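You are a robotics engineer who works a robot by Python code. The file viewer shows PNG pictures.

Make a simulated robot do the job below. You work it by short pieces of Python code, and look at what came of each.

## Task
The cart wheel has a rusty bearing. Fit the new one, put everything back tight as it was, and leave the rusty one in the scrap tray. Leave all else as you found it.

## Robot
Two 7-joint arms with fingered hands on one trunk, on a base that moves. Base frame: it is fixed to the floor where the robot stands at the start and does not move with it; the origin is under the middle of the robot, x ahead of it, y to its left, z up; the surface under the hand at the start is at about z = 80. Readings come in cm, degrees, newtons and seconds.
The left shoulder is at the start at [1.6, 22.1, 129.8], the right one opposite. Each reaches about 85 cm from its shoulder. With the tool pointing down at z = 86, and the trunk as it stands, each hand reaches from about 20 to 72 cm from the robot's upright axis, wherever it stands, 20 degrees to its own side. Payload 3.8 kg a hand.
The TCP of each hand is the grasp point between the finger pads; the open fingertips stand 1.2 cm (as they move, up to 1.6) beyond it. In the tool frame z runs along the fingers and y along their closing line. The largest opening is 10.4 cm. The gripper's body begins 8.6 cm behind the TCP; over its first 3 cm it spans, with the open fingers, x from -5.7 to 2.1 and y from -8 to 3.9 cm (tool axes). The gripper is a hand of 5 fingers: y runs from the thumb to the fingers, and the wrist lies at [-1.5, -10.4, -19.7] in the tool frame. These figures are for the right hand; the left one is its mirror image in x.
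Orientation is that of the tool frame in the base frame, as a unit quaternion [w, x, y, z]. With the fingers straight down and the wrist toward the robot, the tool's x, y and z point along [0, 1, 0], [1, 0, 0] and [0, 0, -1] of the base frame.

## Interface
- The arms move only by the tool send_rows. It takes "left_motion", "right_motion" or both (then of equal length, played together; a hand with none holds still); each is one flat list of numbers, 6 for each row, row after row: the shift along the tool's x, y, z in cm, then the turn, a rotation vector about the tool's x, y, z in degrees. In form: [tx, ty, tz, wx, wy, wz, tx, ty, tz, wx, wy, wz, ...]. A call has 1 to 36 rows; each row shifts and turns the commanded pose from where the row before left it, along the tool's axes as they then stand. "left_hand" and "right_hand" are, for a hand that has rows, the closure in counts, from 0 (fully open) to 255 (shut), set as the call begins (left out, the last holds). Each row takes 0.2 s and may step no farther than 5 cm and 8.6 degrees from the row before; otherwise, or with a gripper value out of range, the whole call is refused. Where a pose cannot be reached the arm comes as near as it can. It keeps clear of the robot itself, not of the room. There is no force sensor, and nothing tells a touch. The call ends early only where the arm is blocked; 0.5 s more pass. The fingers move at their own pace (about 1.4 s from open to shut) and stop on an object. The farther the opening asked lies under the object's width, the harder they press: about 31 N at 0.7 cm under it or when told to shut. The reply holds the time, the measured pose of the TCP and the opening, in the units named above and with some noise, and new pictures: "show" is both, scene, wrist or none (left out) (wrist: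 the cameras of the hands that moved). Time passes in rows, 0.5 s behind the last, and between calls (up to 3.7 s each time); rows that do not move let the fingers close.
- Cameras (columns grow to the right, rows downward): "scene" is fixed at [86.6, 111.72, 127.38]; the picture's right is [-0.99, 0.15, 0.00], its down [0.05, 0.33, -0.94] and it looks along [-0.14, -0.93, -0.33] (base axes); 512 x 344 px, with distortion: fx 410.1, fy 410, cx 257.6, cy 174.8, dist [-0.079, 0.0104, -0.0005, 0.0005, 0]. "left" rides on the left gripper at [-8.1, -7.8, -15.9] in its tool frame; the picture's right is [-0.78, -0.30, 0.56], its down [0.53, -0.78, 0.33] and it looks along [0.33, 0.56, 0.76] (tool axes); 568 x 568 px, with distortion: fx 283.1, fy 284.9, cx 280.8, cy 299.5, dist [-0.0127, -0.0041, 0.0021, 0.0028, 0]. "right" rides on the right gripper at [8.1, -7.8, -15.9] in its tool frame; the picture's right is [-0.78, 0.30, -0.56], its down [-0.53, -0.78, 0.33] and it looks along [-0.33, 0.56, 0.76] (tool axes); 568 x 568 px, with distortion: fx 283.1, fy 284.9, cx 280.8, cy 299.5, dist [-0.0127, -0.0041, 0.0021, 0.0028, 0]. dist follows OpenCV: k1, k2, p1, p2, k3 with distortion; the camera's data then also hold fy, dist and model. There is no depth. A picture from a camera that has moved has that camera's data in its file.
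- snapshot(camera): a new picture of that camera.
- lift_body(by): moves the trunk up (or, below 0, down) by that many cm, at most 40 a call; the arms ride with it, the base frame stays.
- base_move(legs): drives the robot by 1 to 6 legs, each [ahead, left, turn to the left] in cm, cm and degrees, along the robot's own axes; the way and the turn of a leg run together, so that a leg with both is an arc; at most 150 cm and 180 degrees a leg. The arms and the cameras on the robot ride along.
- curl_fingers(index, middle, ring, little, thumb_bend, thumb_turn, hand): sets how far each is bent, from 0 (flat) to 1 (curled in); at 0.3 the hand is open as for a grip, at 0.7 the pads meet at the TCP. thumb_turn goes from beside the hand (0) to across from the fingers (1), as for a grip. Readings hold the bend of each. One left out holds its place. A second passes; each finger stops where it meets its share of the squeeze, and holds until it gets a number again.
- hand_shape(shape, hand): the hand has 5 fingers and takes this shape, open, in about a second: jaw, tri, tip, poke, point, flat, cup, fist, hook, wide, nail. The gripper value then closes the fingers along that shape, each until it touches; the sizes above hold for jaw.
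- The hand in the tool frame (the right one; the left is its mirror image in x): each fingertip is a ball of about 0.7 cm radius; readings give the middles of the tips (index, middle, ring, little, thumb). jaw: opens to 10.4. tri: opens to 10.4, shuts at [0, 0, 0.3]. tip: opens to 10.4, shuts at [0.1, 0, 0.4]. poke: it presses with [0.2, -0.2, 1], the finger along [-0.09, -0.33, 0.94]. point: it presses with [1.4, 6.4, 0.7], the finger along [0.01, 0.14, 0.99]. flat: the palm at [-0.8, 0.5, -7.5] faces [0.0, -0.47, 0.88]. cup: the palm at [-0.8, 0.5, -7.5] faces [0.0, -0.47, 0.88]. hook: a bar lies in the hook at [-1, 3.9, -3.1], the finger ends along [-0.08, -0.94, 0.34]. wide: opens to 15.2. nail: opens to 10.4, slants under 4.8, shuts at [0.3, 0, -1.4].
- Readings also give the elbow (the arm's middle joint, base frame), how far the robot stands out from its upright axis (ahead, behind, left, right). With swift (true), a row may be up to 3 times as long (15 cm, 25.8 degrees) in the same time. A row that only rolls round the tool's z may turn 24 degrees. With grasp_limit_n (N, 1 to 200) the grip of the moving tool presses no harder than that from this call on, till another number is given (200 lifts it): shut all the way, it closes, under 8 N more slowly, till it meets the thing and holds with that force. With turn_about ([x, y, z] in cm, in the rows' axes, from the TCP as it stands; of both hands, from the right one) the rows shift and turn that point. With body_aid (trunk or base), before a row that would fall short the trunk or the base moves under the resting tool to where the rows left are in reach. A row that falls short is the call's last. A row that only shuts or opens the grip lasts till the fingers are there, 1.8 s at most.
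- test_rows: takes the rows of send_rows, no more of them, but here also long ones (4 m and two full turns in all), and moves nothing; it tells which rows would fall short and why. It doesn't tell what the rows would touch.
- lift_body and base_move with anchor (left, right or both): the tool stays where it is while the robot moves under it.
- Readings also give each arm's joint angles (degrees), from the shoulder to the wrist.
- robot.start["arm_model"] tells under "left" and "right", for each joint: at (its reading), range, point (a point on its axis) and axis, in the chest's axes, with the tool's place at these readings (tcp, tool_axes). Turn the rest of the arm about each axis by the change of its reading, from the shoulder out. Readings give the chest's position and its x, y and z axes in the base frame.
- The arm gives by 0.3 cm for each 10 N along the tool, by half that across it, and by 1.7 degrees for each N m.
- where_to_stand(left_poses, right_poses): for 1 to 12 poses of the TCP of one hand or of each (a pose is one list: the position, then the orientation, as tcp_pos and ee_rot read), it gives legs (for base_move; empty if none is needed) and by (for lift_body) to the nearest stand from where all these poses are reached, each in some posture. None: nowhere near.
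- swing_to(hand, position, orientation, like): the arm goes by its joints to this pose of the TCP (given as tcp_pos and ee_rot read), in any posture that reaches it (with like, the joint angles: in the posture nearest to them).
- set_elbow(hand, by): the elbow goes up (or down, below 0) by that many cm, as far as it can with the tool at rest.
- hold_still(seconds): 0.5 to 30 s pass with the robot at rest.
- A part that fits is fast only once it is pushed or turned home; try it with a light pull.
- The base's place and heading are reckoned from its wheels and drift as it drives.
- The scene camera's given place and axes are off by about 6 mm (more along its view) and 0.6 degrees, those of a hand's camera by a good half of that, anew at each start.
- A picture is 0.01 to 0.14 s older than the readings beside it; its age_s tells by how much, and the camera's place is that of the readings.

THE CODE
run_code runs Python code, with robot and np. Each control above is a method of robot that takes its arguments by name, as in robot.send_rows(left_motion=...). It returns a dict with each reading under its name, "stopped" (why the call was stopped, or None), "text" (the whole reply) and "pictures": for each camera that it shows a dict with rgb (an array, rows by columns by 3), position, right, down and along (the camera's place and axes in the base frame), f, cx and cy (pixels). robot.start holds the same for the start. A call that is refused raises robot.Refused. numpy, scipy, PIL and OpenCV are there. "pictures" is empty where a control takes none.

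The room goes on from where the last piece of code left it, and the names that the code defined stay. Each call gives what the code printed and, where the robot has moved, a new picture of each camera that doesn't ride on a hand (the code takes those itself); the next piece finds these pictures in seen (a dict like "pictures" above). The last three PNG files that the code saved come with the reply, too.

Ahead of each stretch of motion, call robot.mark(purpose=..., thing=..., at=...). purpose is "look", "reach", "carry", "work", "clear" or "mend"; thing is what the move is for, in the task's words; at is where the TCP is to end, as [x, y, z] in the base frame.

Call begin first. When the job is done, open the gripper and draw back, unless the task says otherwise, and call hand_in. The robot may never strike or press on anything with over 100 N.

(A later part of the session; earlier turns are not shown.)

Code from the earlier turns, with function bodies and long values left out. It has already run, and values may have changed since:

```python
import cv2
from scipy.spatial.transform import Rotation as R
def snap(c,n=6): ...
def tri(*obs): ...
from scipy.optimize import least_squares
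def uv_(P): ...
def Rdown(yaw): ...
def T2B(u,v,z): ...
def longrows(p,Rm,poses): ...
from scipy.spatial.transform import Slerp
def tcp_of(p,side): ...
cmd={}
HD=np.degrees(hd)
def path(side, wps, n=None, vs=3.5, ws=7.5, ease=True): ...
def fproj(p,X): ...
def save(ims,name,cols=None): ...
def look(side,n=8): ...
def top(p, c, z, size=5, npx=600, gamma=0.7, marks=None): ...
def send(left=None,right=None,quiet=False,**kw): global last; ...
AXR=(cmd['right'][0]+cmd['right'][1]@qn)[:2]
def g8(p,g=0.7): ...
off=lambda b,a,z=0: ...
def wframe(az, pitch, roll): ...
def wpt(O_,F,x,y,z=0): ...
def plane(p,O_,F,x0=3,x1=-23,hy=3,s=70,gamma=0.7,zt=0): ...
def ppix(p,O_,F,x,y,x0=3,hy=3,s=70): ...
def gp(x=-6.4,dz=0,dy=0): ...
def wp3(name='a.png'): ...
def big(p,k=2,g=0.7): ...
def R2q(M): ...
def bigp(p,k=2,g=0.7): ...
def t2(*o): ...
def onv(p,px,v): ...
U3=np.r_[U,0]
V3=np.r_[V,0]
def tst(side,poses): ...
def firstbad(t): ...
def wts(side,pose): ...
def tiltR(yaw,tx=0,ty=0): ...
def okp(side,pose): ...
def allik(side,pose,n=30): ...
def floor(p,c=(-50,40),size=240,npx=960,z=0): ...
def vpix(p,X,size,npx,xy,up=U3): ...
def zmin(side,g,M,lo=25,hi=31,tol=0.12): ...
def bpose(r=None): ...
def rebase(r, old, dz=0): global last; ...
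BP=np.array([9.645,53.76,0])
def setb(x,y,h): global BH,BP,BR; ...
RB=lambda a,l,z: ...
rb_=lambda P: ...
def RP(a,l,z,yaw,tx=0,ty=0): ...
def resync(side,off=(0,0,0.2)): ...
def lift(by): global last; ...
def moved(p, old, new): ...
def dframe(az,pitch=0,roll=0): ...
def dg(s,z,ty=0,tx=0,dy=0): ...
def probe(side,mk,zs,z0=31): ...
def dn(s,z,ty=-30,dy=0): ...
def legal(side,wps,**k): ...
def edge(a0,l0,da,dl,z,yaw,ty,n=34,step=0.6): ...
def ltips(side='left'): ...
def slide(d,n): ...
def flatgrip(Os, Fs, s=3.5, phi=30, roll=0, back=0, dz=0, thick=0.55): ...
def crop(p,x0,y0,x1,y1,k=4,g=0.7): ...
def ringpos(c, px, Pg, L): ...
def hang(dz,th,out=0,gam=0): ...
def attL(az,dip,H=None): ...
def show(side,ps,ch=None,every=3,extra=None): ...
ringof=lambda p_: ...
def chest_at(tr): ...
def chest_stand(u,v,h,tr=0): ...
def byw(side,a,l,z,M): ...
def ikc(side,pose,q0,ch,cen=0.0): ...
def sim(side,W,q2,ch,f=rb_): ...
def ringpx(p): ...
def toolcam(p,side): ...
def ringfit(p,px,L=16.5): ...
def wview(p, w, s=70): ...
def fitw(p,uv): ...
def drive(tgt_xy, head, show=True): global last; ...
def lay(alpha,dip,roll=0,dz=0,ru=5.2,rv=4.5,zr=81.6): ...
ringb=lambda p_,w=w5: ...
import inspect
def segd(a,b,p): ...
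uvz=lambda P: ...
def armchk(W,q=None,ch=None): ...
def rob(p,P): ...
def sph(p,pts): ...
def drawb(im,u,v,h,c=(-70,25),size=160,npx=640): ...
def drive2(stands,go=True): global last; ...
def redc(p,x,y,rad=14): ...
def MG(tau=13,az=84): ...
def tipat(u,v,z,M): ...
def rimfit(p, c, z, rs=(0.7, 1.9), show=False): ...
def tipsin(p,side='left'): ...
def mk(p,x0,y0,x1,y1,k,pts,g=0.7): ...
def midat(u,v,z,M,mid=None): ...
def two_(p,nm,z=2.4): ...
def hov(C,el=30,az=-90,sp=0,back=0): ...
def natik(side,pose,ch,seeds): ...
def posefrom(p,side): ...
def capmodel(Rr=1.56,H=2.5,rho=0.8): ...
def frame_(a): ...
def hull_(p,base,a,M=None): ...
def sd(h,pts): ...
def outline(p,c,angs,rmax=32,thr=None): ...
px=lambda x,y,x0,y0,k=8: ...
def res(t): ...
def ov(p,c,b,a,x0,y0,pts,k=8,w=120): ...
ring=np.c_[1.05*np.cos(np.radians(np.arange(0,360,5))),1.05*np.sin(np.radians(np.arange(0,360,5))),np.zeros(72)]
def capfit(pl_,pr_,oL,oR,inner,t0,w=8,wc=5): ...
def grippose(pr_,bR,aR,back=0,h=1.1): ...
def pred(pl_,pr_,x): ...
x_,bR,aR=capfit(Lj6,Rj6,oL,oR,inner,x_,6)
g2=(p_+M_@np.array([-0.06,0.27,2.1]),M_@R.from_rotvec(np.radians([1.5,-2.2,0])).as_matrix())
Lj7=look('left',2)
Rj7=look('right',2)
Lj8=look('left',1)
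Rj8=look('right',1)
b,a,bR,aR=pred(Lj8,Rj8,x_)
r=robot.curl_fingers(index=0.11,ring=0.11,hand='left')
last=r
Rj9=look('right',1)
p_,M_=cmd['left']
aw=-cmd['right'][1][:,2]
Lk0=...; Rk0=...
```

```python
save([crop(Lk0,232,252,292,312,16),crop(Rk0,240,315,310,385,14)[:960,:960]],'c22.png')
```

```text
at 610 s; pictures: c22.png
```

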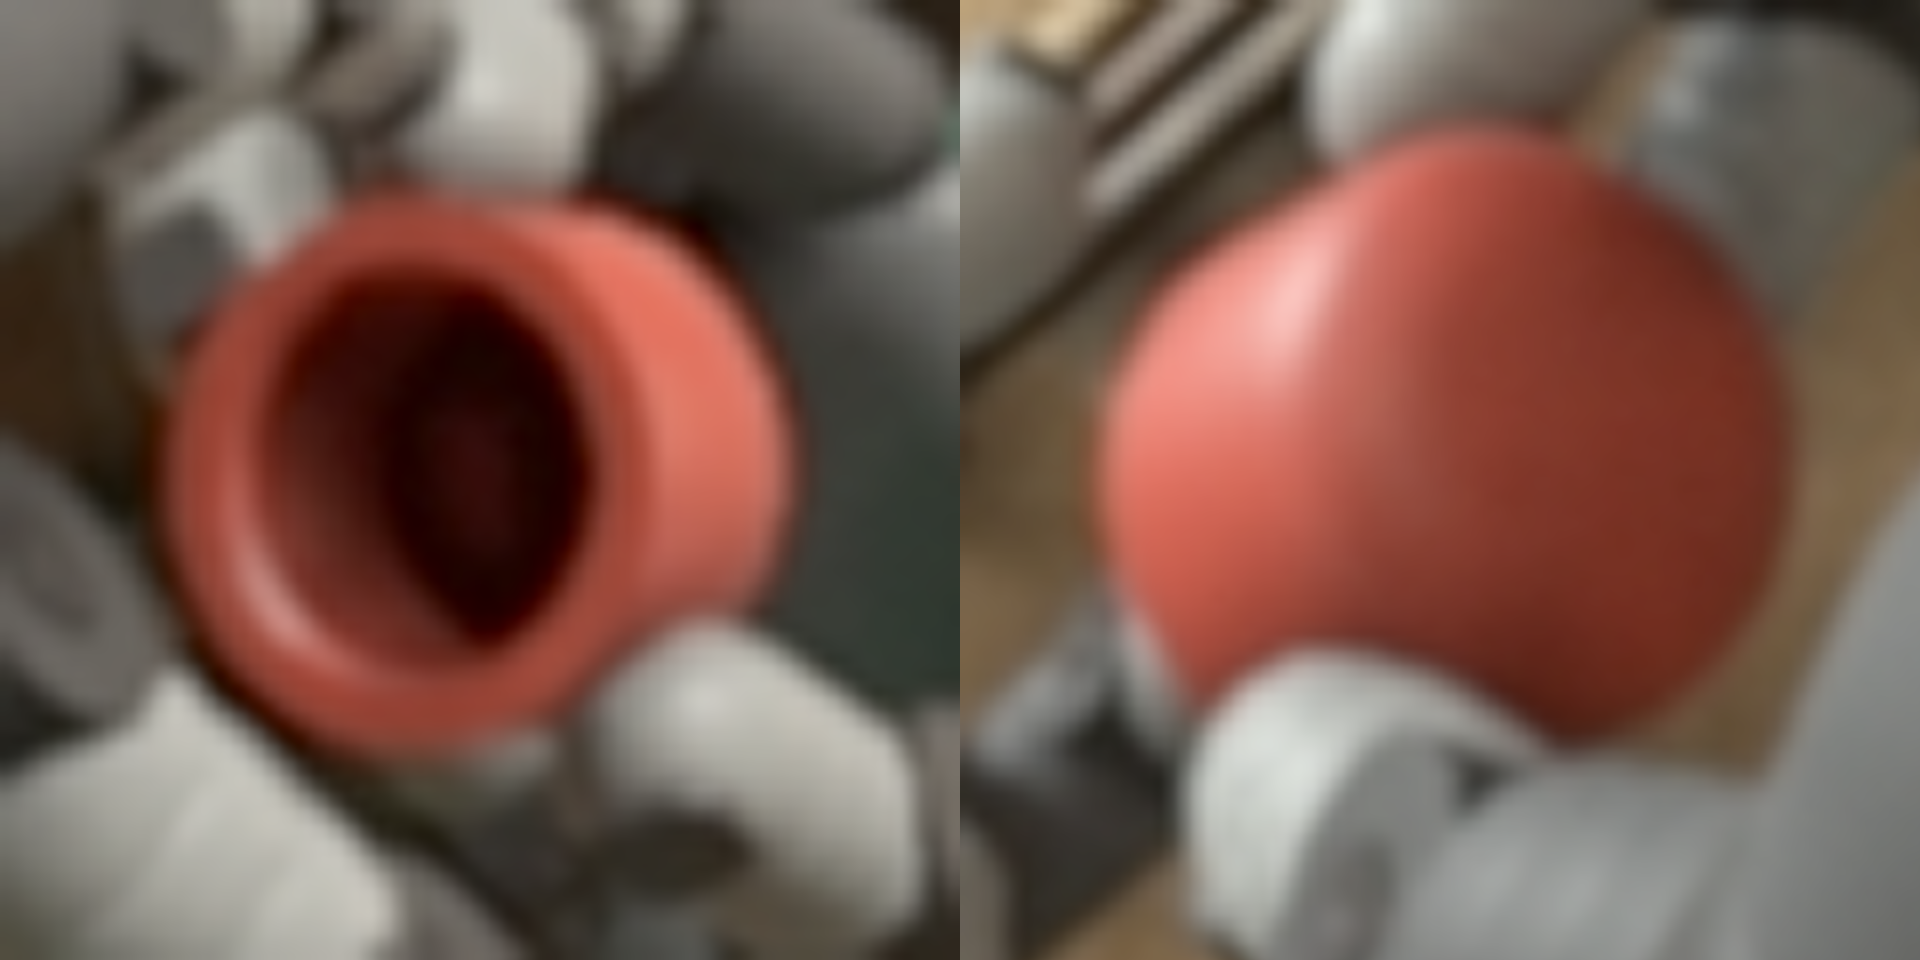

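```python
pl_=lambda pts:np.array([px(x,y,232,252,16) for x,y in pts]);pr2=lambda pts:np.array([px(x-960,y,240,315,14) for x,y in pts])
oL=pl_([(165,470),(178,385),(215,315),(275,255),(340,210),(410,192),(500,197),(600,203),(690,235),(755,315),(790,400),(797,480),(780,570),(540,722),(470,750),(390,757),(300,725),(235,665),(185,575)])
iL=pl_([(592,470),(580,385),(545,325),(490,280),(420,265),(350,280),(295,330),(260,410),(575,560),(535,620),(480,655)])
oR=pr2([(1100,470),(1112,390),(1150,305),(1220,237),(1310,185),(1400,140),(1480,120),(1560,137),(1640,185),(1710,250),(1765,335),(1792,440),(1787,540),(1745,630),(1680,690),(1610,732),(1112,560),(1150,635)])
def capfitR(pl_,pr_,oL,iL,oR,w=3):
    pL=tcp_of(pl_,'left');pR=tcp_of(pr_,'right');cR=toolcam(pr_,'right');cLc=toolcam(pl_,'left')
    Rr=pL[1].T@pR[1];tr=pL[1].T@(pR[0]-pL[0]);T=np.array(pr_['read']['right_fingertips'])[[0,1,4]]
    def un(t):
        a=np.array([t[3],t[4],-1.]);return t[:3],a/np.linalg.norm(a)
    def res(t):
        b,a=un(t);M=capmodel(t[8],2.5,t[9]);bl=Rr@(b+t[5:8])+tr;al=Rr@a;rad=np.linalg.norm(np.cross(T-b,a),axis=1)
        return np.r_[sd(hull_(cLc,bl,al,M),oL),sd(hull_(cLc,bl,al,ring*t[10]),iL),sd(hull_(cR,b,a,M),oR),t[5:8]*w,1.0*(rad-rad.mean()),(t[8]-1.57)*5,(t[9]-0.8)*2]
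    n=11;f=least_squares(res,np.r_[0,0.1,1.5,0,0,0,0,0,1.57,0.8,1],loss='soft_l1',f_scale=0.5,jac=lambda t:np.array([(res(t+0.01*e)-res(t-0.01*e))/0.02 for e in np.eye(n)]).T)
    b,a=un(f.x);J=f.jac;print(f.x.round(3),np.std(f.fun).round(2),'sd',(np.sqrt(np.diag(np.linalg.inv(J.T@J)))*0.3).round(3)[:5]);print(' tips h',((T-b)@a).round(2),'r',np.linalg.norm(np.cross(T-b,a),axis=1).round(2))
    return b,a,f.x
for w in (1,3,8): bR,aR,xx=capfitR(Lk0,Rk0,oL,iL,oR,w)
```

```text
[-8.300e-02  3.900e-01  1.967e+00  4.600e-02  1.000e-03  1.030e-01
 -4.400e-01  1.000e-02  1.565e+00  7.570e-01  1.037e+00] 0.37 sd [0.063 0.069 0.14  0.016 0.016]
 tips h [1.64 1.66 1.82] r [1.77 1.92 2.17]
[-0.063  0.36   1.913  0.05   0.003  0.062 -0.395  0.009  1.564  0.765
  1.04 ] 0.4 sd [0.033 0.043 0.083 0.016 0.017]
 tips h [1.59 1.6  1.76] r [1.78 1.96 2.15]
[-0.033  0.308  1.827  0.058  0.007 -0.    -0.319  0.003  1.563  0.781
  1.045] 0.51 sd [0.022 0.033 0.054 0.016 0.017]
 tips h [1.52 1.51 1.66] r [1.8  2.02 2.1 ]
at 610 s; pictures: none, as the robot has not moved
```

```python
pL=tcp_of(Lk0,'left');pR=tcp_of(Rk0,'right');T=np.array(Rk0['read']['right_fingertips'])[[0,1,4]]
o=crop(Lk0,222,235,312,325,11).copy();f_=lambda q:tuple(((np.array(q)-[222,235]+0.5)*11).astype(int))
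for t in T:
    P=pR[0]+pR[1]@t;q=fproj(Lk0,P[None])[0];rad=0.72*284/((P-Lk0['position'])@Lk0['along'])*11;cv2.circle(o,f_(q),int(rad),(0,255,0),1)
o2=crop(Rk0,230,305,320,395,11).copy();f2=lambda q:tuple(((np.array(q)-[230,305]+0.5)*11).astype(int));cR=toolcam(Rk0,'right')
for t in T:
    q=fproj(cR,t[None])[0];rad=0.72*284/((t-cR['position'])@cR['along'])*11;cv2.circle(o2,f2(q),int(rad),(0,255,0),1)
save([o,o2],'c23.png')
print(((Lk0['position']-pR[0])@pR[1]).round(1),(np.array(Lk0['right'])@pR[1]).round(2),(np.array(Lk0['down'])@pR[1]).round(2))
```

```text
[ 7.9 -6.1 24.7] [ 0.79 -0.52 -0.33] [-0.54 -0.84  0.04]
at 610 s; pictures: c23.png
```

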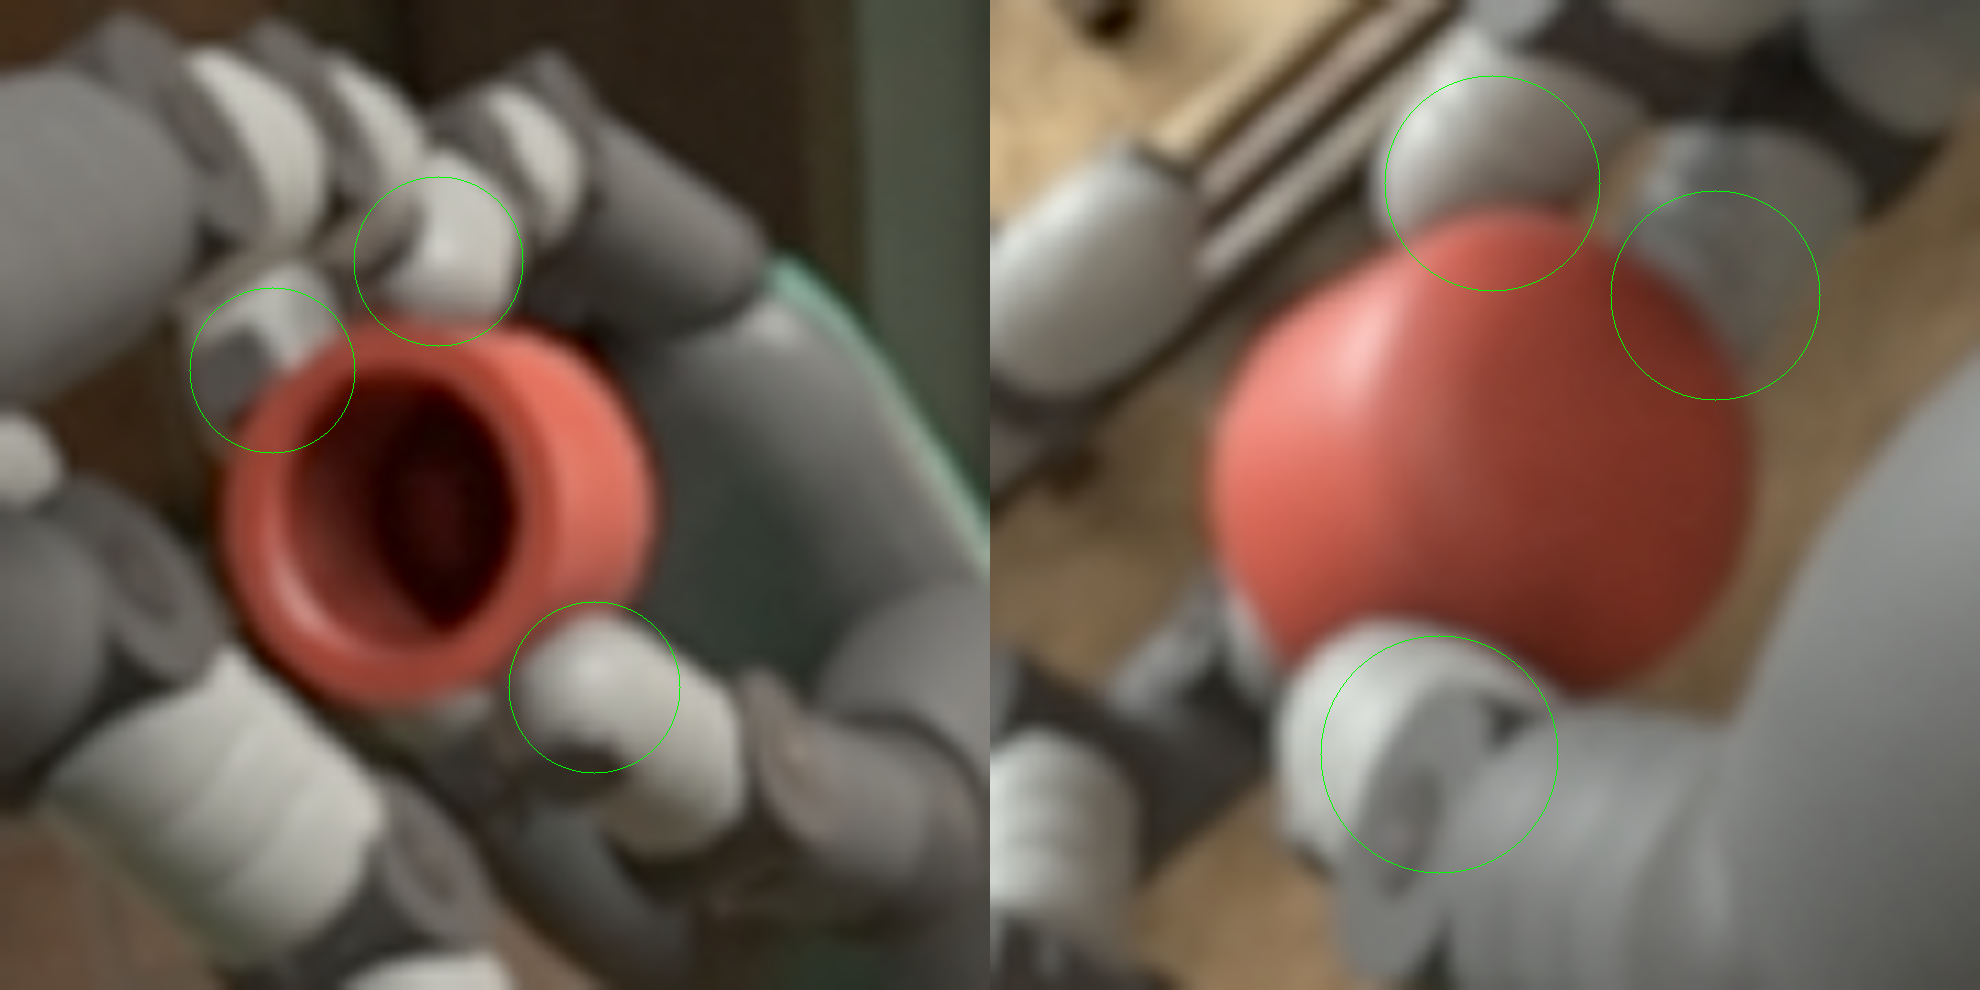

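```python
def capfitR2(pl_,pr_,oL,iL,oR,off=(0,0,0),Hs=10):
    pL=tcp_of(pl_,'left');pR=tcp_of(pr_,'right');cR=toolcam(pr_,'right');cLc=toolcam(pl_,'left')
    Rr=pL[1].T@pR[1];tr=pL[1].T@(pR[0]-pL[0]);T=np.array(pr_['read']['right_fingertips'])[[0,1,4]]
    def un(t):
        a=np.array([t[3],t[4],-1.]);return t[:3],a/np.linalg.norm(a)
    def res(t):
        b,a=un(t);M=capmodel(t[5],t[8],t[6]);bl=Rr@(b+off)+tr;al=Rr@a
        return np.r_[sd(hull_(cLc,bl,al,M),oL)-t[9],sd(hull_(cLc,bl,al,ring*t[7]),iL),sd(hull_(cR,b,a,M),oR)-t[10],(t[6]-0.8)*2,(t[8]-2.5)*Hs,t[9:11]*0.7]
    n=11;f=least_squares(res,np.r_[0,0.1,1.5,0,0,1.55,0.8,1,2.5,0,0],jac=lambda t:np.array([(res(t+0.01*e)-res(t-0.01*e))/0.02 for e in np.eye(n)]).T)
    b,a=un(f.x);np.set_printoptions(suppress=True);print(f.x.round(3),np.std(f.fun).round(2));print(' tips h',((T-b)@a).round(2),'r',np.linalg.norm(np.cross(T-b,a),axis=1).round(2))
    return b,a,f.x
for off in ((0,0,0),(0,-0.1,0),(0.05,-0.2,0)): bR,aR,xx=capfitR2(Lk0,Rk0,oL,iL,oR,np.array(off))
print(AXR if 'AXR' in dir() else None)
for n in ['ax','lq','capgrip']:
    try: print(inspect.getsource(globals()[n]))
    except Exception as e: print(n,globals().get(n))
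```

```text
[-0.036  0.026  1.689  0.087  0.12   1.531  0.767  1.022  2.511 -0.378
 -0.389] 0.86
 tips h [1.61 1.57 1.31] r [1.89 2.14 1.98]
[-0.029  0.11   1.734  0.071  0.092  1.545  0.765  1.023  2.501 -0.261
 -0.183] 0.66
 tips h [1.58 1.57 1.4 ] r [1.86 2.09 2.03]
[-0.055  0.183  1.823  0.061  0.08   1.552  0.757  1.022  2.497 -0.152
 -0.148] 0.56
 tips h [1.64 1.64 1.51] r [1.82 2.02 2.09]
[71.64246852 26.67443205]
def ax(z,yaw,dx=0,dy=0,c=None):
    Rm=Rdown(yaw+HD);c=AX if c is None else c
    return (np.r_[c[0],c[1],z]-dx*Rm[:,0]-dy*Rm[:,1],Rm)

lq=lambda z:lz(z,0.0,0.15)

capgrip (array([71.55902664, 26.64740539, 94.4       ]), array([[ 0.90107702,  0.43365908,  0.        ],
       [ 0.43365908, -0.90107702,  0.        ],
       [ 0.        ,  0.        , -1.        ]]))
at 610 s; pictures: none, as the robot has not moved
```

```python
bR=np.array([-0.04,0.15,1.75]);aR=np.array([0.06,0.06,-1]);aR/=np.linalg.norm(aR)
print(rb_(cmd['left'][0]).round(1),rb_(cmd['right'][0]).round(1))
LT=RP(47,30,63,-66);RT=RP(49,0,63,18)
Sl=Slerp([0,1],R.from_matrix([cmd['left'][1],LT[1]]));print(np.degrees((R.from_matrix(cmd['left'][1].T@LT[1])).magnitude()))
pl=path('left',[(cmd['left'][0]-5*aw+RB(0,2,1)-BP,Sl(0.12).as_matrix()),LT],vs=3.5,ws=7.5)
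k=3;pr=[cmd['right']]*k+path('right',[RT],n=len(pl)-k)
print(len(pl),robot.test_rows(left_motion=longrows(*cmd['left'],pl),right_motion=longrows(*cmd['right'],pr))['text'].split('\n')[0])
TLn=np.array(last['left_fingertips'])
show('left',pl,every=3);show('right',pr,every=4)
print([round(float(np.min(np.linalg.norm(TLn@l[1].T+l[0]-(r_[0]+r_[1]@bR),axis=1))),1) for l,r_ in zip(pl,pr)])
```

```text
[46.8  6.7 56.5] [54.7  2.2 58.3]
131.84820288809107
20 every row is in reach
0 [ 19.  14. -10.  80. 146. -75. -21.] 0.0 wrist [41. 25. 43.] elbow [12. 28. 59.] 
3 [ 21.  24.  -5.  79. 140. -84. -26.] 0.0 wrist [43. 35. 46.] elbow [14. 34. 60.] 
6 [ 23.  34.  -2.  83. 133. -87. -32.] 0.0 wrist [46. 41. 52.] elbow [15. 38. 63.] 
9 [ 22.  43.   2.  89. 125. -88. -39.] 0.0 wrist [47. 45. 59.] elbow [15. 42. 66.] 
12 [ 19.  51.   9.  99. 117. -86. -43.] 0.0 wrist [47. 46. 67.] elbow [14. 45. 69.] 
15 [ 14.  56.  18. 111. 107. -83. -46.] 0.0 wrist [46. 45. 75.] elbow [13. 47. 71.] 
18 [ 11.  60.  25. 122.  96. -82. -45.] 0.0 wrist [44. 41. 82.] elbow [13. 48. 73.] 
19 [ 12.  61.  25. 124.  95. -81. -44.] 0.0 wrist [44. 40. 83.] elbow [13. 48. 74.] 
0 [ 50.  36. -38. 114.  61. -51.  57.] 0.0 wrist [ 50. -16.  70.] elbow [ 26. -38.  64.] 
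4 [ 52.  37. -39. 116.  57. -54.  58.] 0.0 wrist [ 49. -16.  72.] elbow [ 26. -38.  65.] 
8 [ 58.  37. -43. 123.  46. -66.  61.] 0.0 wrist [ 47. -13.  76.] elbow [ 28. -38.  66.] 
12 [ 65.  36. -49. 128.  38. -79.  61.] 0.0 wrist [ 44. -10.  79.] elbow [ 31. -37.  67.] 
16 [ 72.  32. -57. 132.  31. -92.  60.] 0.0 wrist [41. -7. 82.] elbow [ 34. -36.  69.] 
19 [ 78.  30. -62. 133.  28. -99.  59.] 0.0 wrist [40. -5. 83.] elbow [ 36. -35.  70.] 
[4.1, 6.0, 7.8, 9.1, 10.6, 12.1, 13.6, 14.7, 15.8, 16.8, 17.6, 18.5, 19.2, 19.8, 20.4, 20.9, 21.3, 21.6, 21.8, 21.9]
at 610 s; pictures: scene
```

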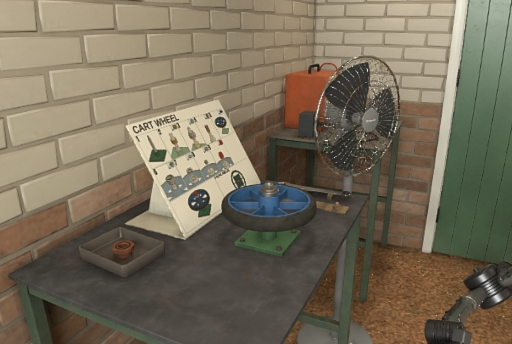

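```python
RT=RP(51,0,62,18);LT=RP(46,30,62,-66)
pl=path('left',[(cmd['left'][0]-4*aw+RB(0,1,1)-BP,Sl(0.14).as_matrix()),LT],vs=3.5,ws=7.5)
pr=[cmd['right']]*k+path('right',[RT],n=len(pl)-k)
t=robot.test_rows(left_motion=longrows(*cmd['left'],pl),right_motion=longrows(*cmd['right'],pr))['text'].split('\n')[0];print(t)
if t.startswith('every'):
    robot.mark(purpose='carry',thing='red cap',at=[float(x) for x in T2B(15.6,37.4,102)])
    send(left=pl,right=pr,left_hand=190)
    Rk1=look('right',2)
    print(last['left_shape'],last['right_grip_width'])
    save([ov(p,toolcam(p,'right'),bR,aR,215,295,tipsin(p,'right')[[0,1,4]],7) for p in (Rk0,Rk1)],'c24.png')
```

```text
every row is in reach
left t 614.6 cmd [40.33 99.12 62.  ] yaw -37.2 w 2.73 q [7.6, 58.8, 28.2, 126.1, 93.5, -81.1, -44.9] stop None
   read [0.06 0.06 0.23] [-0.09 -0.13  0.45] fk [-0.05  0.    0.24] [-0.01 -0.23  0.38] cam [-0.02 -0.01  0.22] [-0.03 -0.11  0.3 ] chest [3.37, 72.41, 89.02]
   tips [[-0.87, 1.98, 0.43], [0.84, 1.94, 0.35], [2.48, -0.69, -5.44], [3.62, -0.86, -6.17], [0.0, -2.14, 0.33]]
right t 614.6 cmd [42.46 68.79 62.  ] yaw 46.8 w 2.61 q [76.3, 29.8, -61.1, 129.3, 27.2, -95.9, 55.8] stop None
   read [0.07 0.03 0.12] [-0.05 -0.25 -0.21] fk [-0.02 -0.02  0.02] [-0.21 -0.24 -0.01] cam [ 0.06 -0.09 -0.09] [-0.16 -0.24 -0.07] chest [3.37, 72.41, 89.02]
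   tips [[0.77, 2.0, 0.39], [-0.83, 1.98, 0.25], [-2.47, -0.41, -6.53], [-3.67, -0.63, -6.94], [0.08, -1.8, 0.12]]
tri 2.61
at 615 s; pictures: scene, c24.png
```

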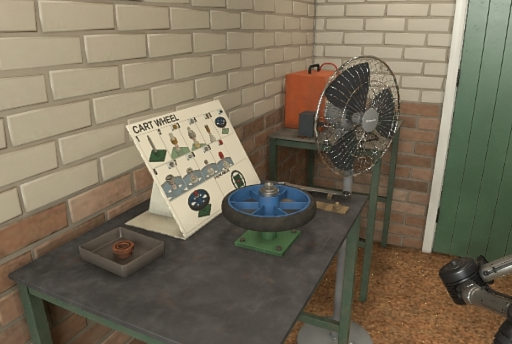

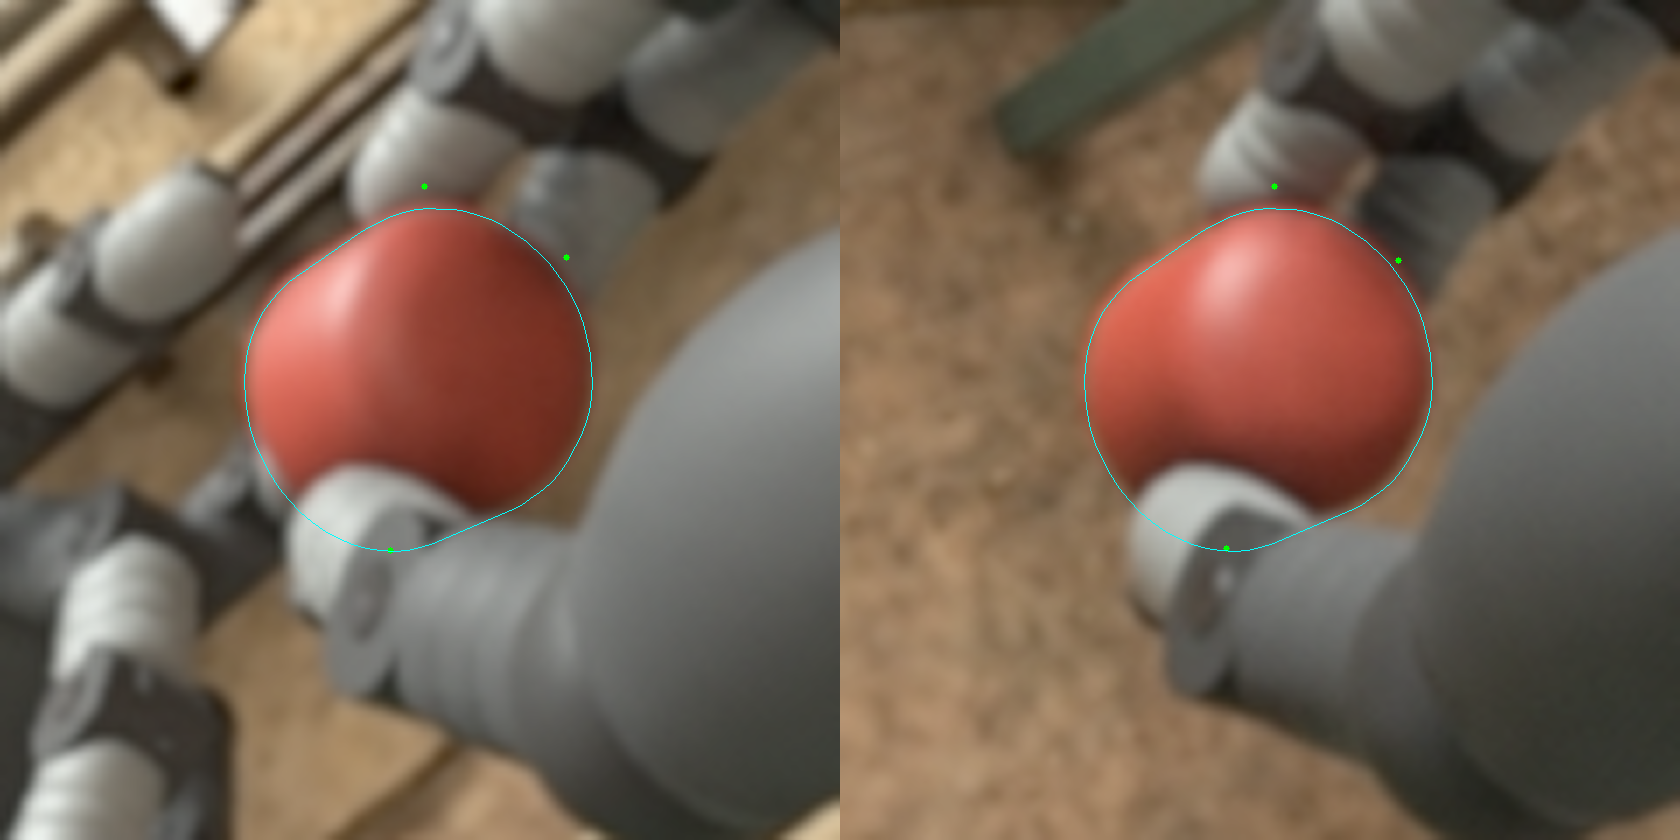

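```python
lift(36.4)
print(last['right_grip_width'])
Rk2=look('right',2)
save([ov(p,toolcam(p,'right'),bR,aR,215,295,tipsin(p,'right')[[0,1,4]],7) for p in (Rk1,Rk2)],'c25.png')
ST=(-30,25.5,-2.6)
def inb(P,st=ST):
    x=rb_(P);h=np.radians(st[2]);return np.array([st[0]+x[0]*np.cos(h)-x[1]*np.sin(h),st[1]+x[0]*np.sin(h)+x[1]*np.cos(h),x[2]]).round(1)
for k_ in ('left_tcp_pos','left_elbow','right_tcp_pos','right_elbow'): print(k_,inb(np.array(last[k_])))
```

```text
['time_s: 619.7', 'trunk travel left (down, up): [-36.4, 9.2]', 'robot x, y, heading: [-8.31, 73.62, -5.6]', 'stands out: [57.1, 36.0, 51.8, 36.6]', 'chest position: [-10.65, 73.72, 129.44]', 'chest axes: [[0.9952, -0.095, -0.0241], [0.095, 0.9955, -0.0001], [0.024, -0.0022, 0.9997]]'] None
left [-0.2  0.1 36. ] [45.9 30.1 98.2] [21.2, 51.3, -12.4, 94.7, 83.7, -80.3, -53.3] elbow [ 11.  44. 113.]
right [-0.2  0.  36. ] [50.9  0.1 98.1] [42.4, 18.7, -50.8, 98.7, 22.7, -79.2, 35.5] elbow [ 22. -29. 109.]
2.69
left_tcp_pos [17.2 53.4 98.5]
left_elbow [-17.3  68.9 112.8]
right_tcp_pos [20.9 23.2 98.3]
right_elbow [ -9.6  -4.9 109.2]
at 620 s; pictures: scene, c25.png
```

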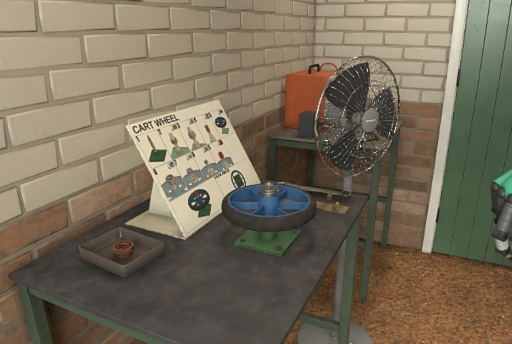

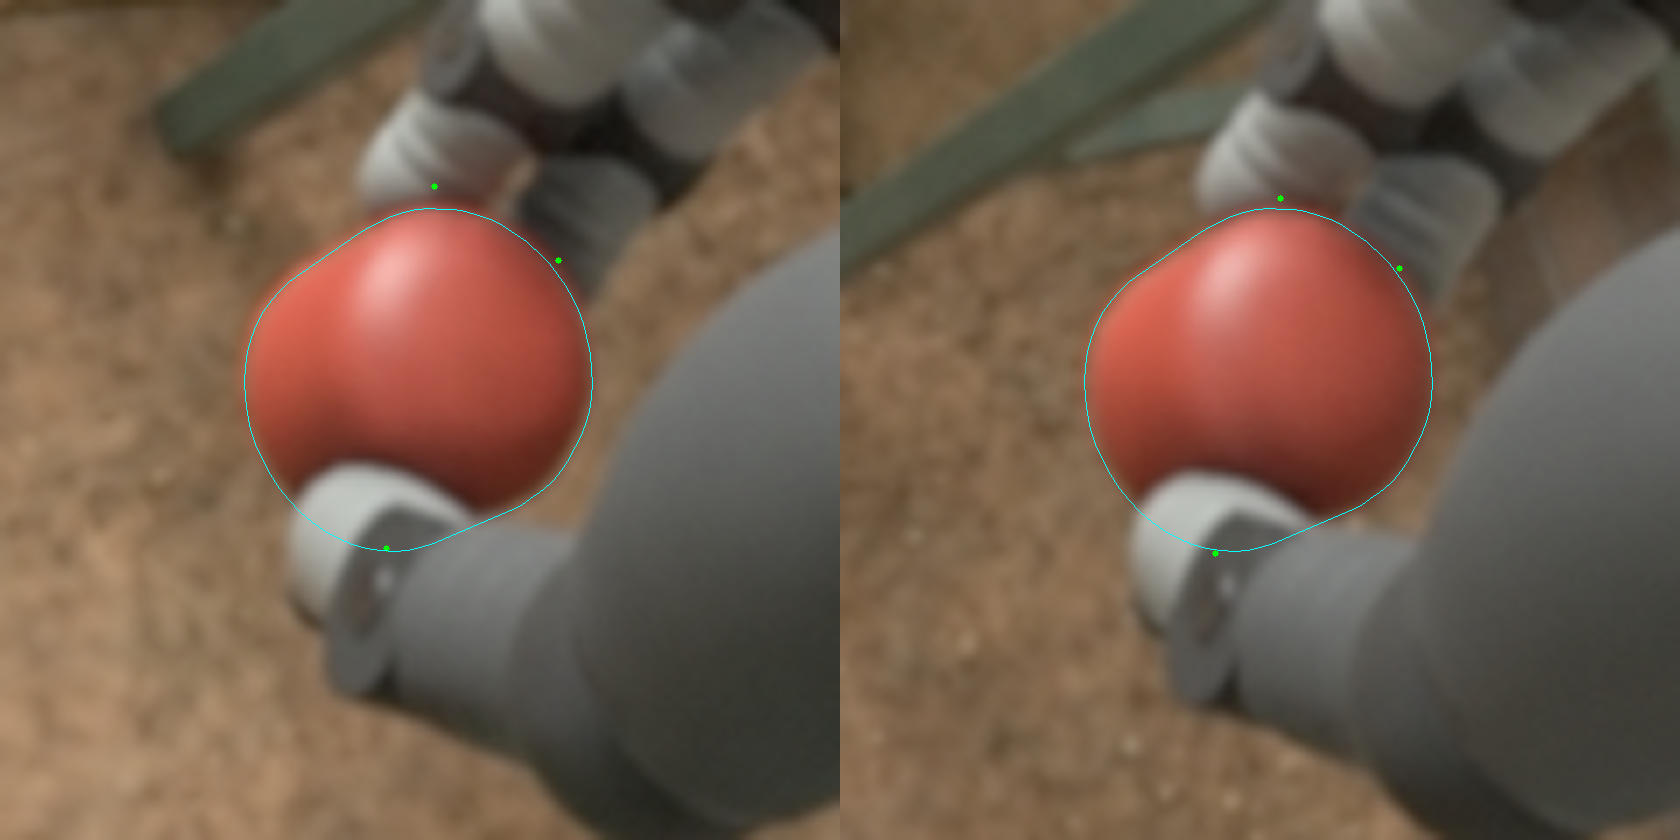

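```python
robot.mark(purpose='carry',thing='red cap',at=[float(x) for x in T2B(20.9,22.7,98.3)])
drive2([(-72,25,26),(-30,25,-2.6)])
Rk3=look('right',6);Lk3=look('left',6);Sk3=snap('scene',6)
print(last['right_grip_width'],uvz(cmd['right'][0]).round(1),uvz(cmd['left'][0]).round(1))
save([cv2.resize(g8(p,0.75),None,fx=1.6,fy=1.6,interpolation=cv2.INTER_CUBIC) for p in (Lk3,Rk3)],'c26.png')
```

```text
[[  1.5  -7.7  -2.8]
 [ 41.6  -8.6 -28.6]]
['time_s: 624.5', 'trunk travel left (down, up): [-36.4, 9.2]', 'robot x, y, heading: [29.26, 41.09, -35.1]', 'stands out: [57.0, 36.9, 51.8, 36.6]', 'chest position: [27.53, 42.74, 129.37]', 'chest axes: [[0.8176, -0.5753, -0.0235], [0.5755, 0.8178, -0.0002], [0.0194, -0.0134, 0.9997]]'] None
stand [[-27.5  25.4   0. ]] -0.8
2.64 [23.4 25.1 98.1] [18.7 55.3 98.4]
at 625 s; pictures: scene, c26.png
```

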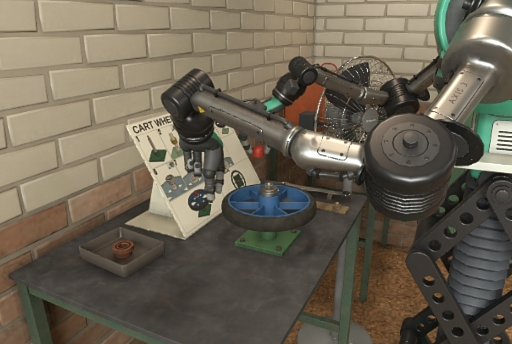

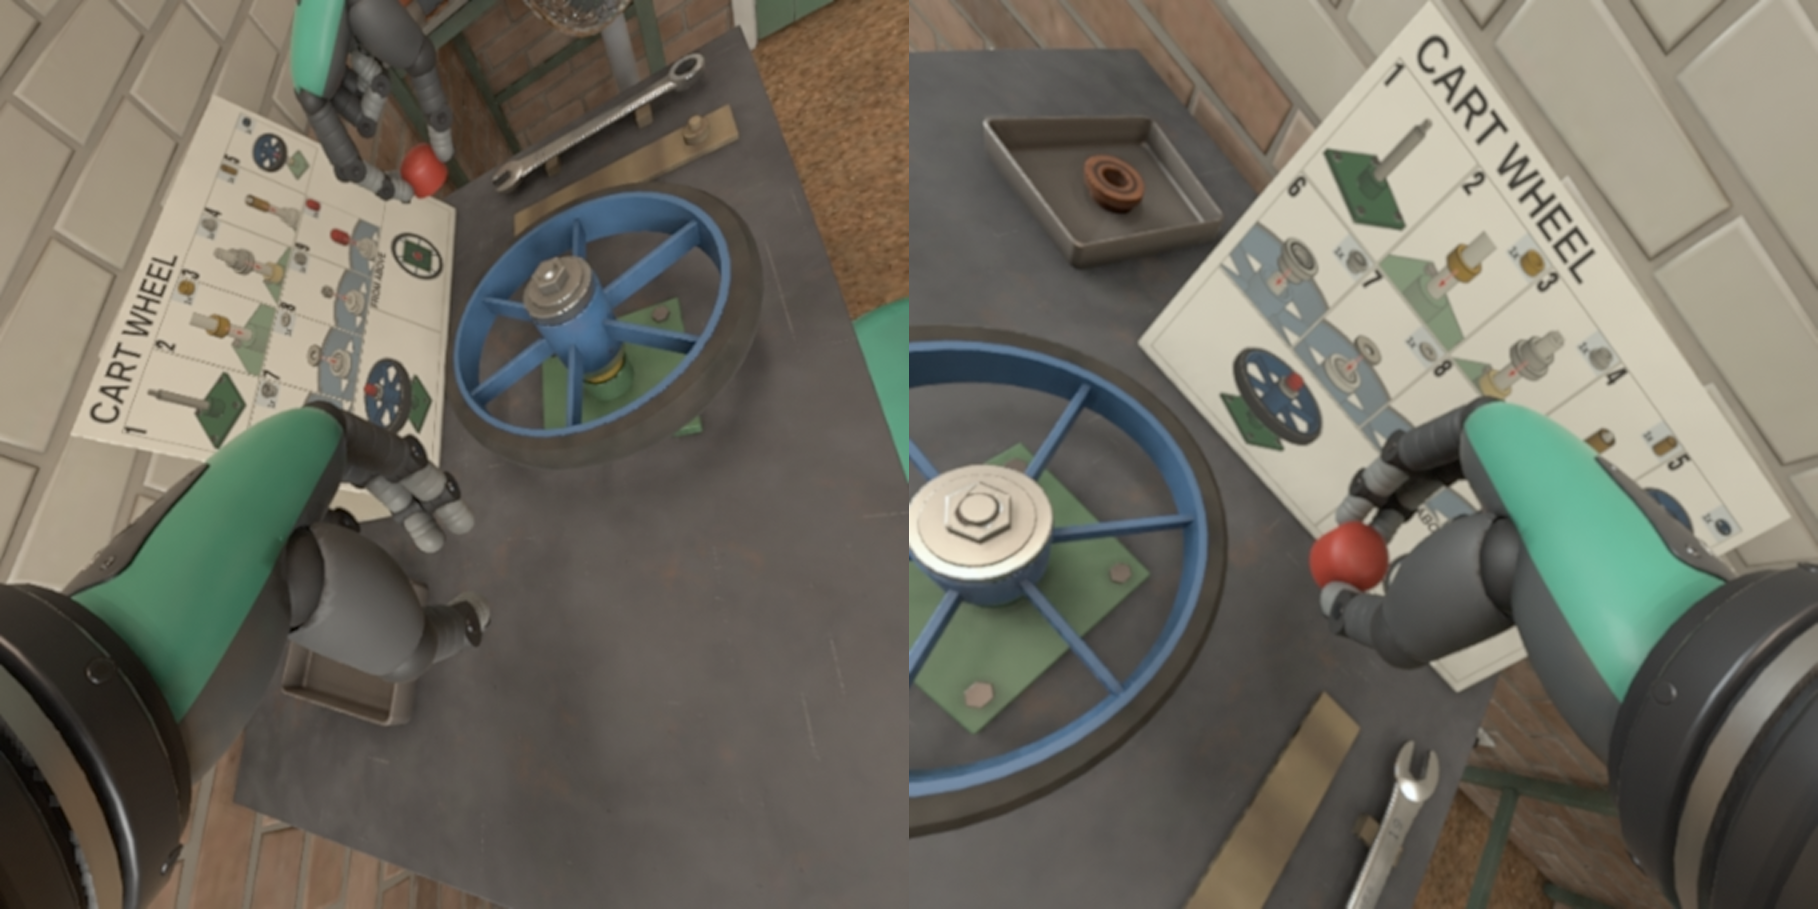

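```python
save([top(Rk3,T2B(15.6,37.4,0),94.2,6,720),top(Lk3,T2B(15.6,37.4,0),94.2,6,720),crop(Lk3,235,78,295,138,12)],'c27.png')
print(uv_(Rk3['position']),uv_(Lk3['position']))
print(tri((Rk3,((979-909)/1.6-0.5,508/1.6-0.5)),(Lk3,(549/1.6-0.5,273/1.6-0.5))))
```

```text
[[ 13.55959959  30.56442435 114.18993864]] [[  8.18384878  59.22952182 114.36844788]]
(array([71.39, 25.69, 93.72]), [array([-3. ,  2.8]), array([-2. ,  0.9])])
at 625 s; pictures: none, as the robot has not moved
```

View /workdir/runs/start0/c27.png

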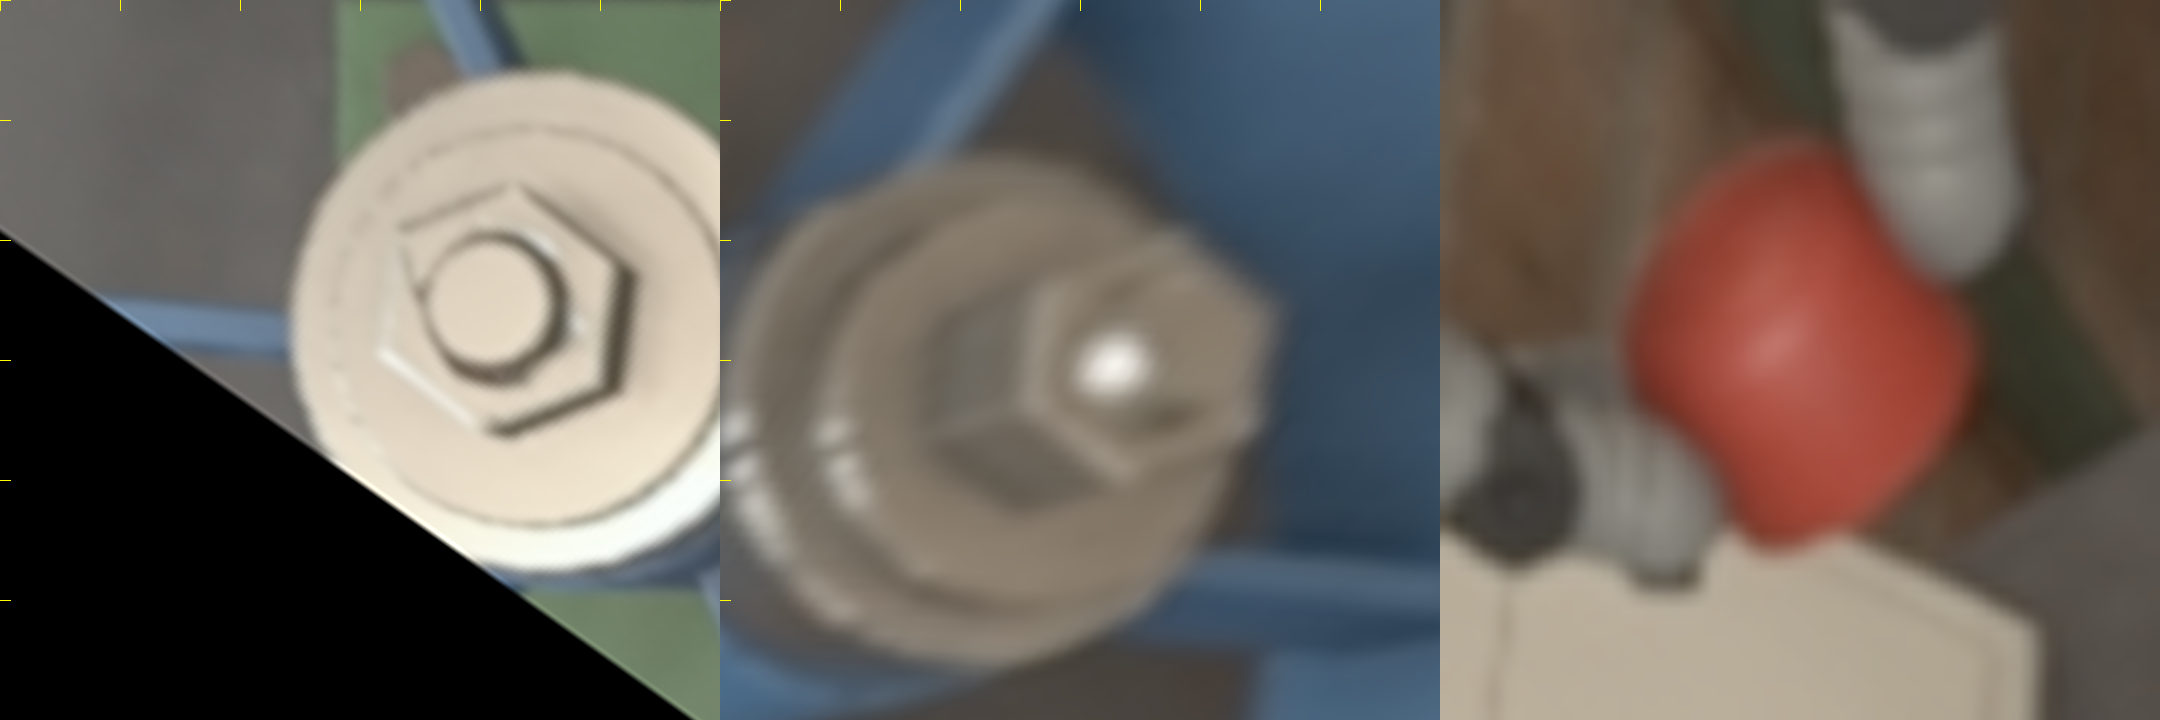

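```python
def cappose(u,v,zrim,yaw=17,b=None,a=None):
    b=bR if b is None else b;a=aR if a is None else a
    z=-a;y=np.array([0,1.,0]);y-=z*(y@z);y/=np.linalg.norm(y);F=np.column_stack([np.cross(y,z),y,z])
    M=Rdown(yaw+HD)@F.T;return (T2B(u,v,zrim)-M@b,M)
aR=np.array([0.055,0.04,-1]);aR/=np.linalg.norm(aR)
hv=cappose(16.05,36.3,99.0)
ps=path('right',[cappose(18.5,32.5,99.0),hv],vs=2.6);print(len(ps),tst('right',ps))
robot.mark(purpose='carry',thing='red cap',at=[float(x) for x in cappose(16.05,36.3,93.1)[0]])
send(right=ps)
Rk4=look('right',6);Lk4=look('left',6);Sk4=snap('scene',8)
pR=tcp_of(Rk4,'right');bw=pR[0]+pR[1]@bR;awd=pR[1]@aR;print(uvz(bw).round(2),(awd@U3).round(3),(awd@V3).round(3))
x,y=fproj(Lk4,bw[None])[0].astype(int);print(x,y)
save([top(Rk4,T2B(16.05,36.3,0),93.9,6,720),top(Lk4,T2B(16.05,36.3,0),93.9,6,720),ov(Lk4,Lk4,bw,awd,x-35,y-30,[],12,60),ov(Rk4,toolcam(Rk4,'right'),bR,aR,235,315,[],9,80)],'c28.png',2)
```

```text
7 every row is in reach
right t 626.3 cmd [ 71.19  25.55 100.74] yaw 17.0 w 2.68 q [41.0, 6.5, -58.3, 104.5, 12.3, -88.6, 47.6] stop None
   read [-0.04  0.01  0.44] [-0.31  0.19 -0.11] fk [-0.11 -0.07  0.35] [-0.16  0.17 -0.1 ] cam [-0.1   0.    0.16] [-0.18  0.25 -0.01] chest [27.57, 42.72, 129.37]
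   tips [[0.7, 1.86, 0.29], [-0.78, 1.9, 0.34], [-2.47, -0.41, -6.53], [-3.67, -0.63, -6.94], [0.11, -1.89, 0.15]]
[16.01 36.25 99.23] 0.001 0.004
314 126
at 626 s; pictures: scene, c28.png
```

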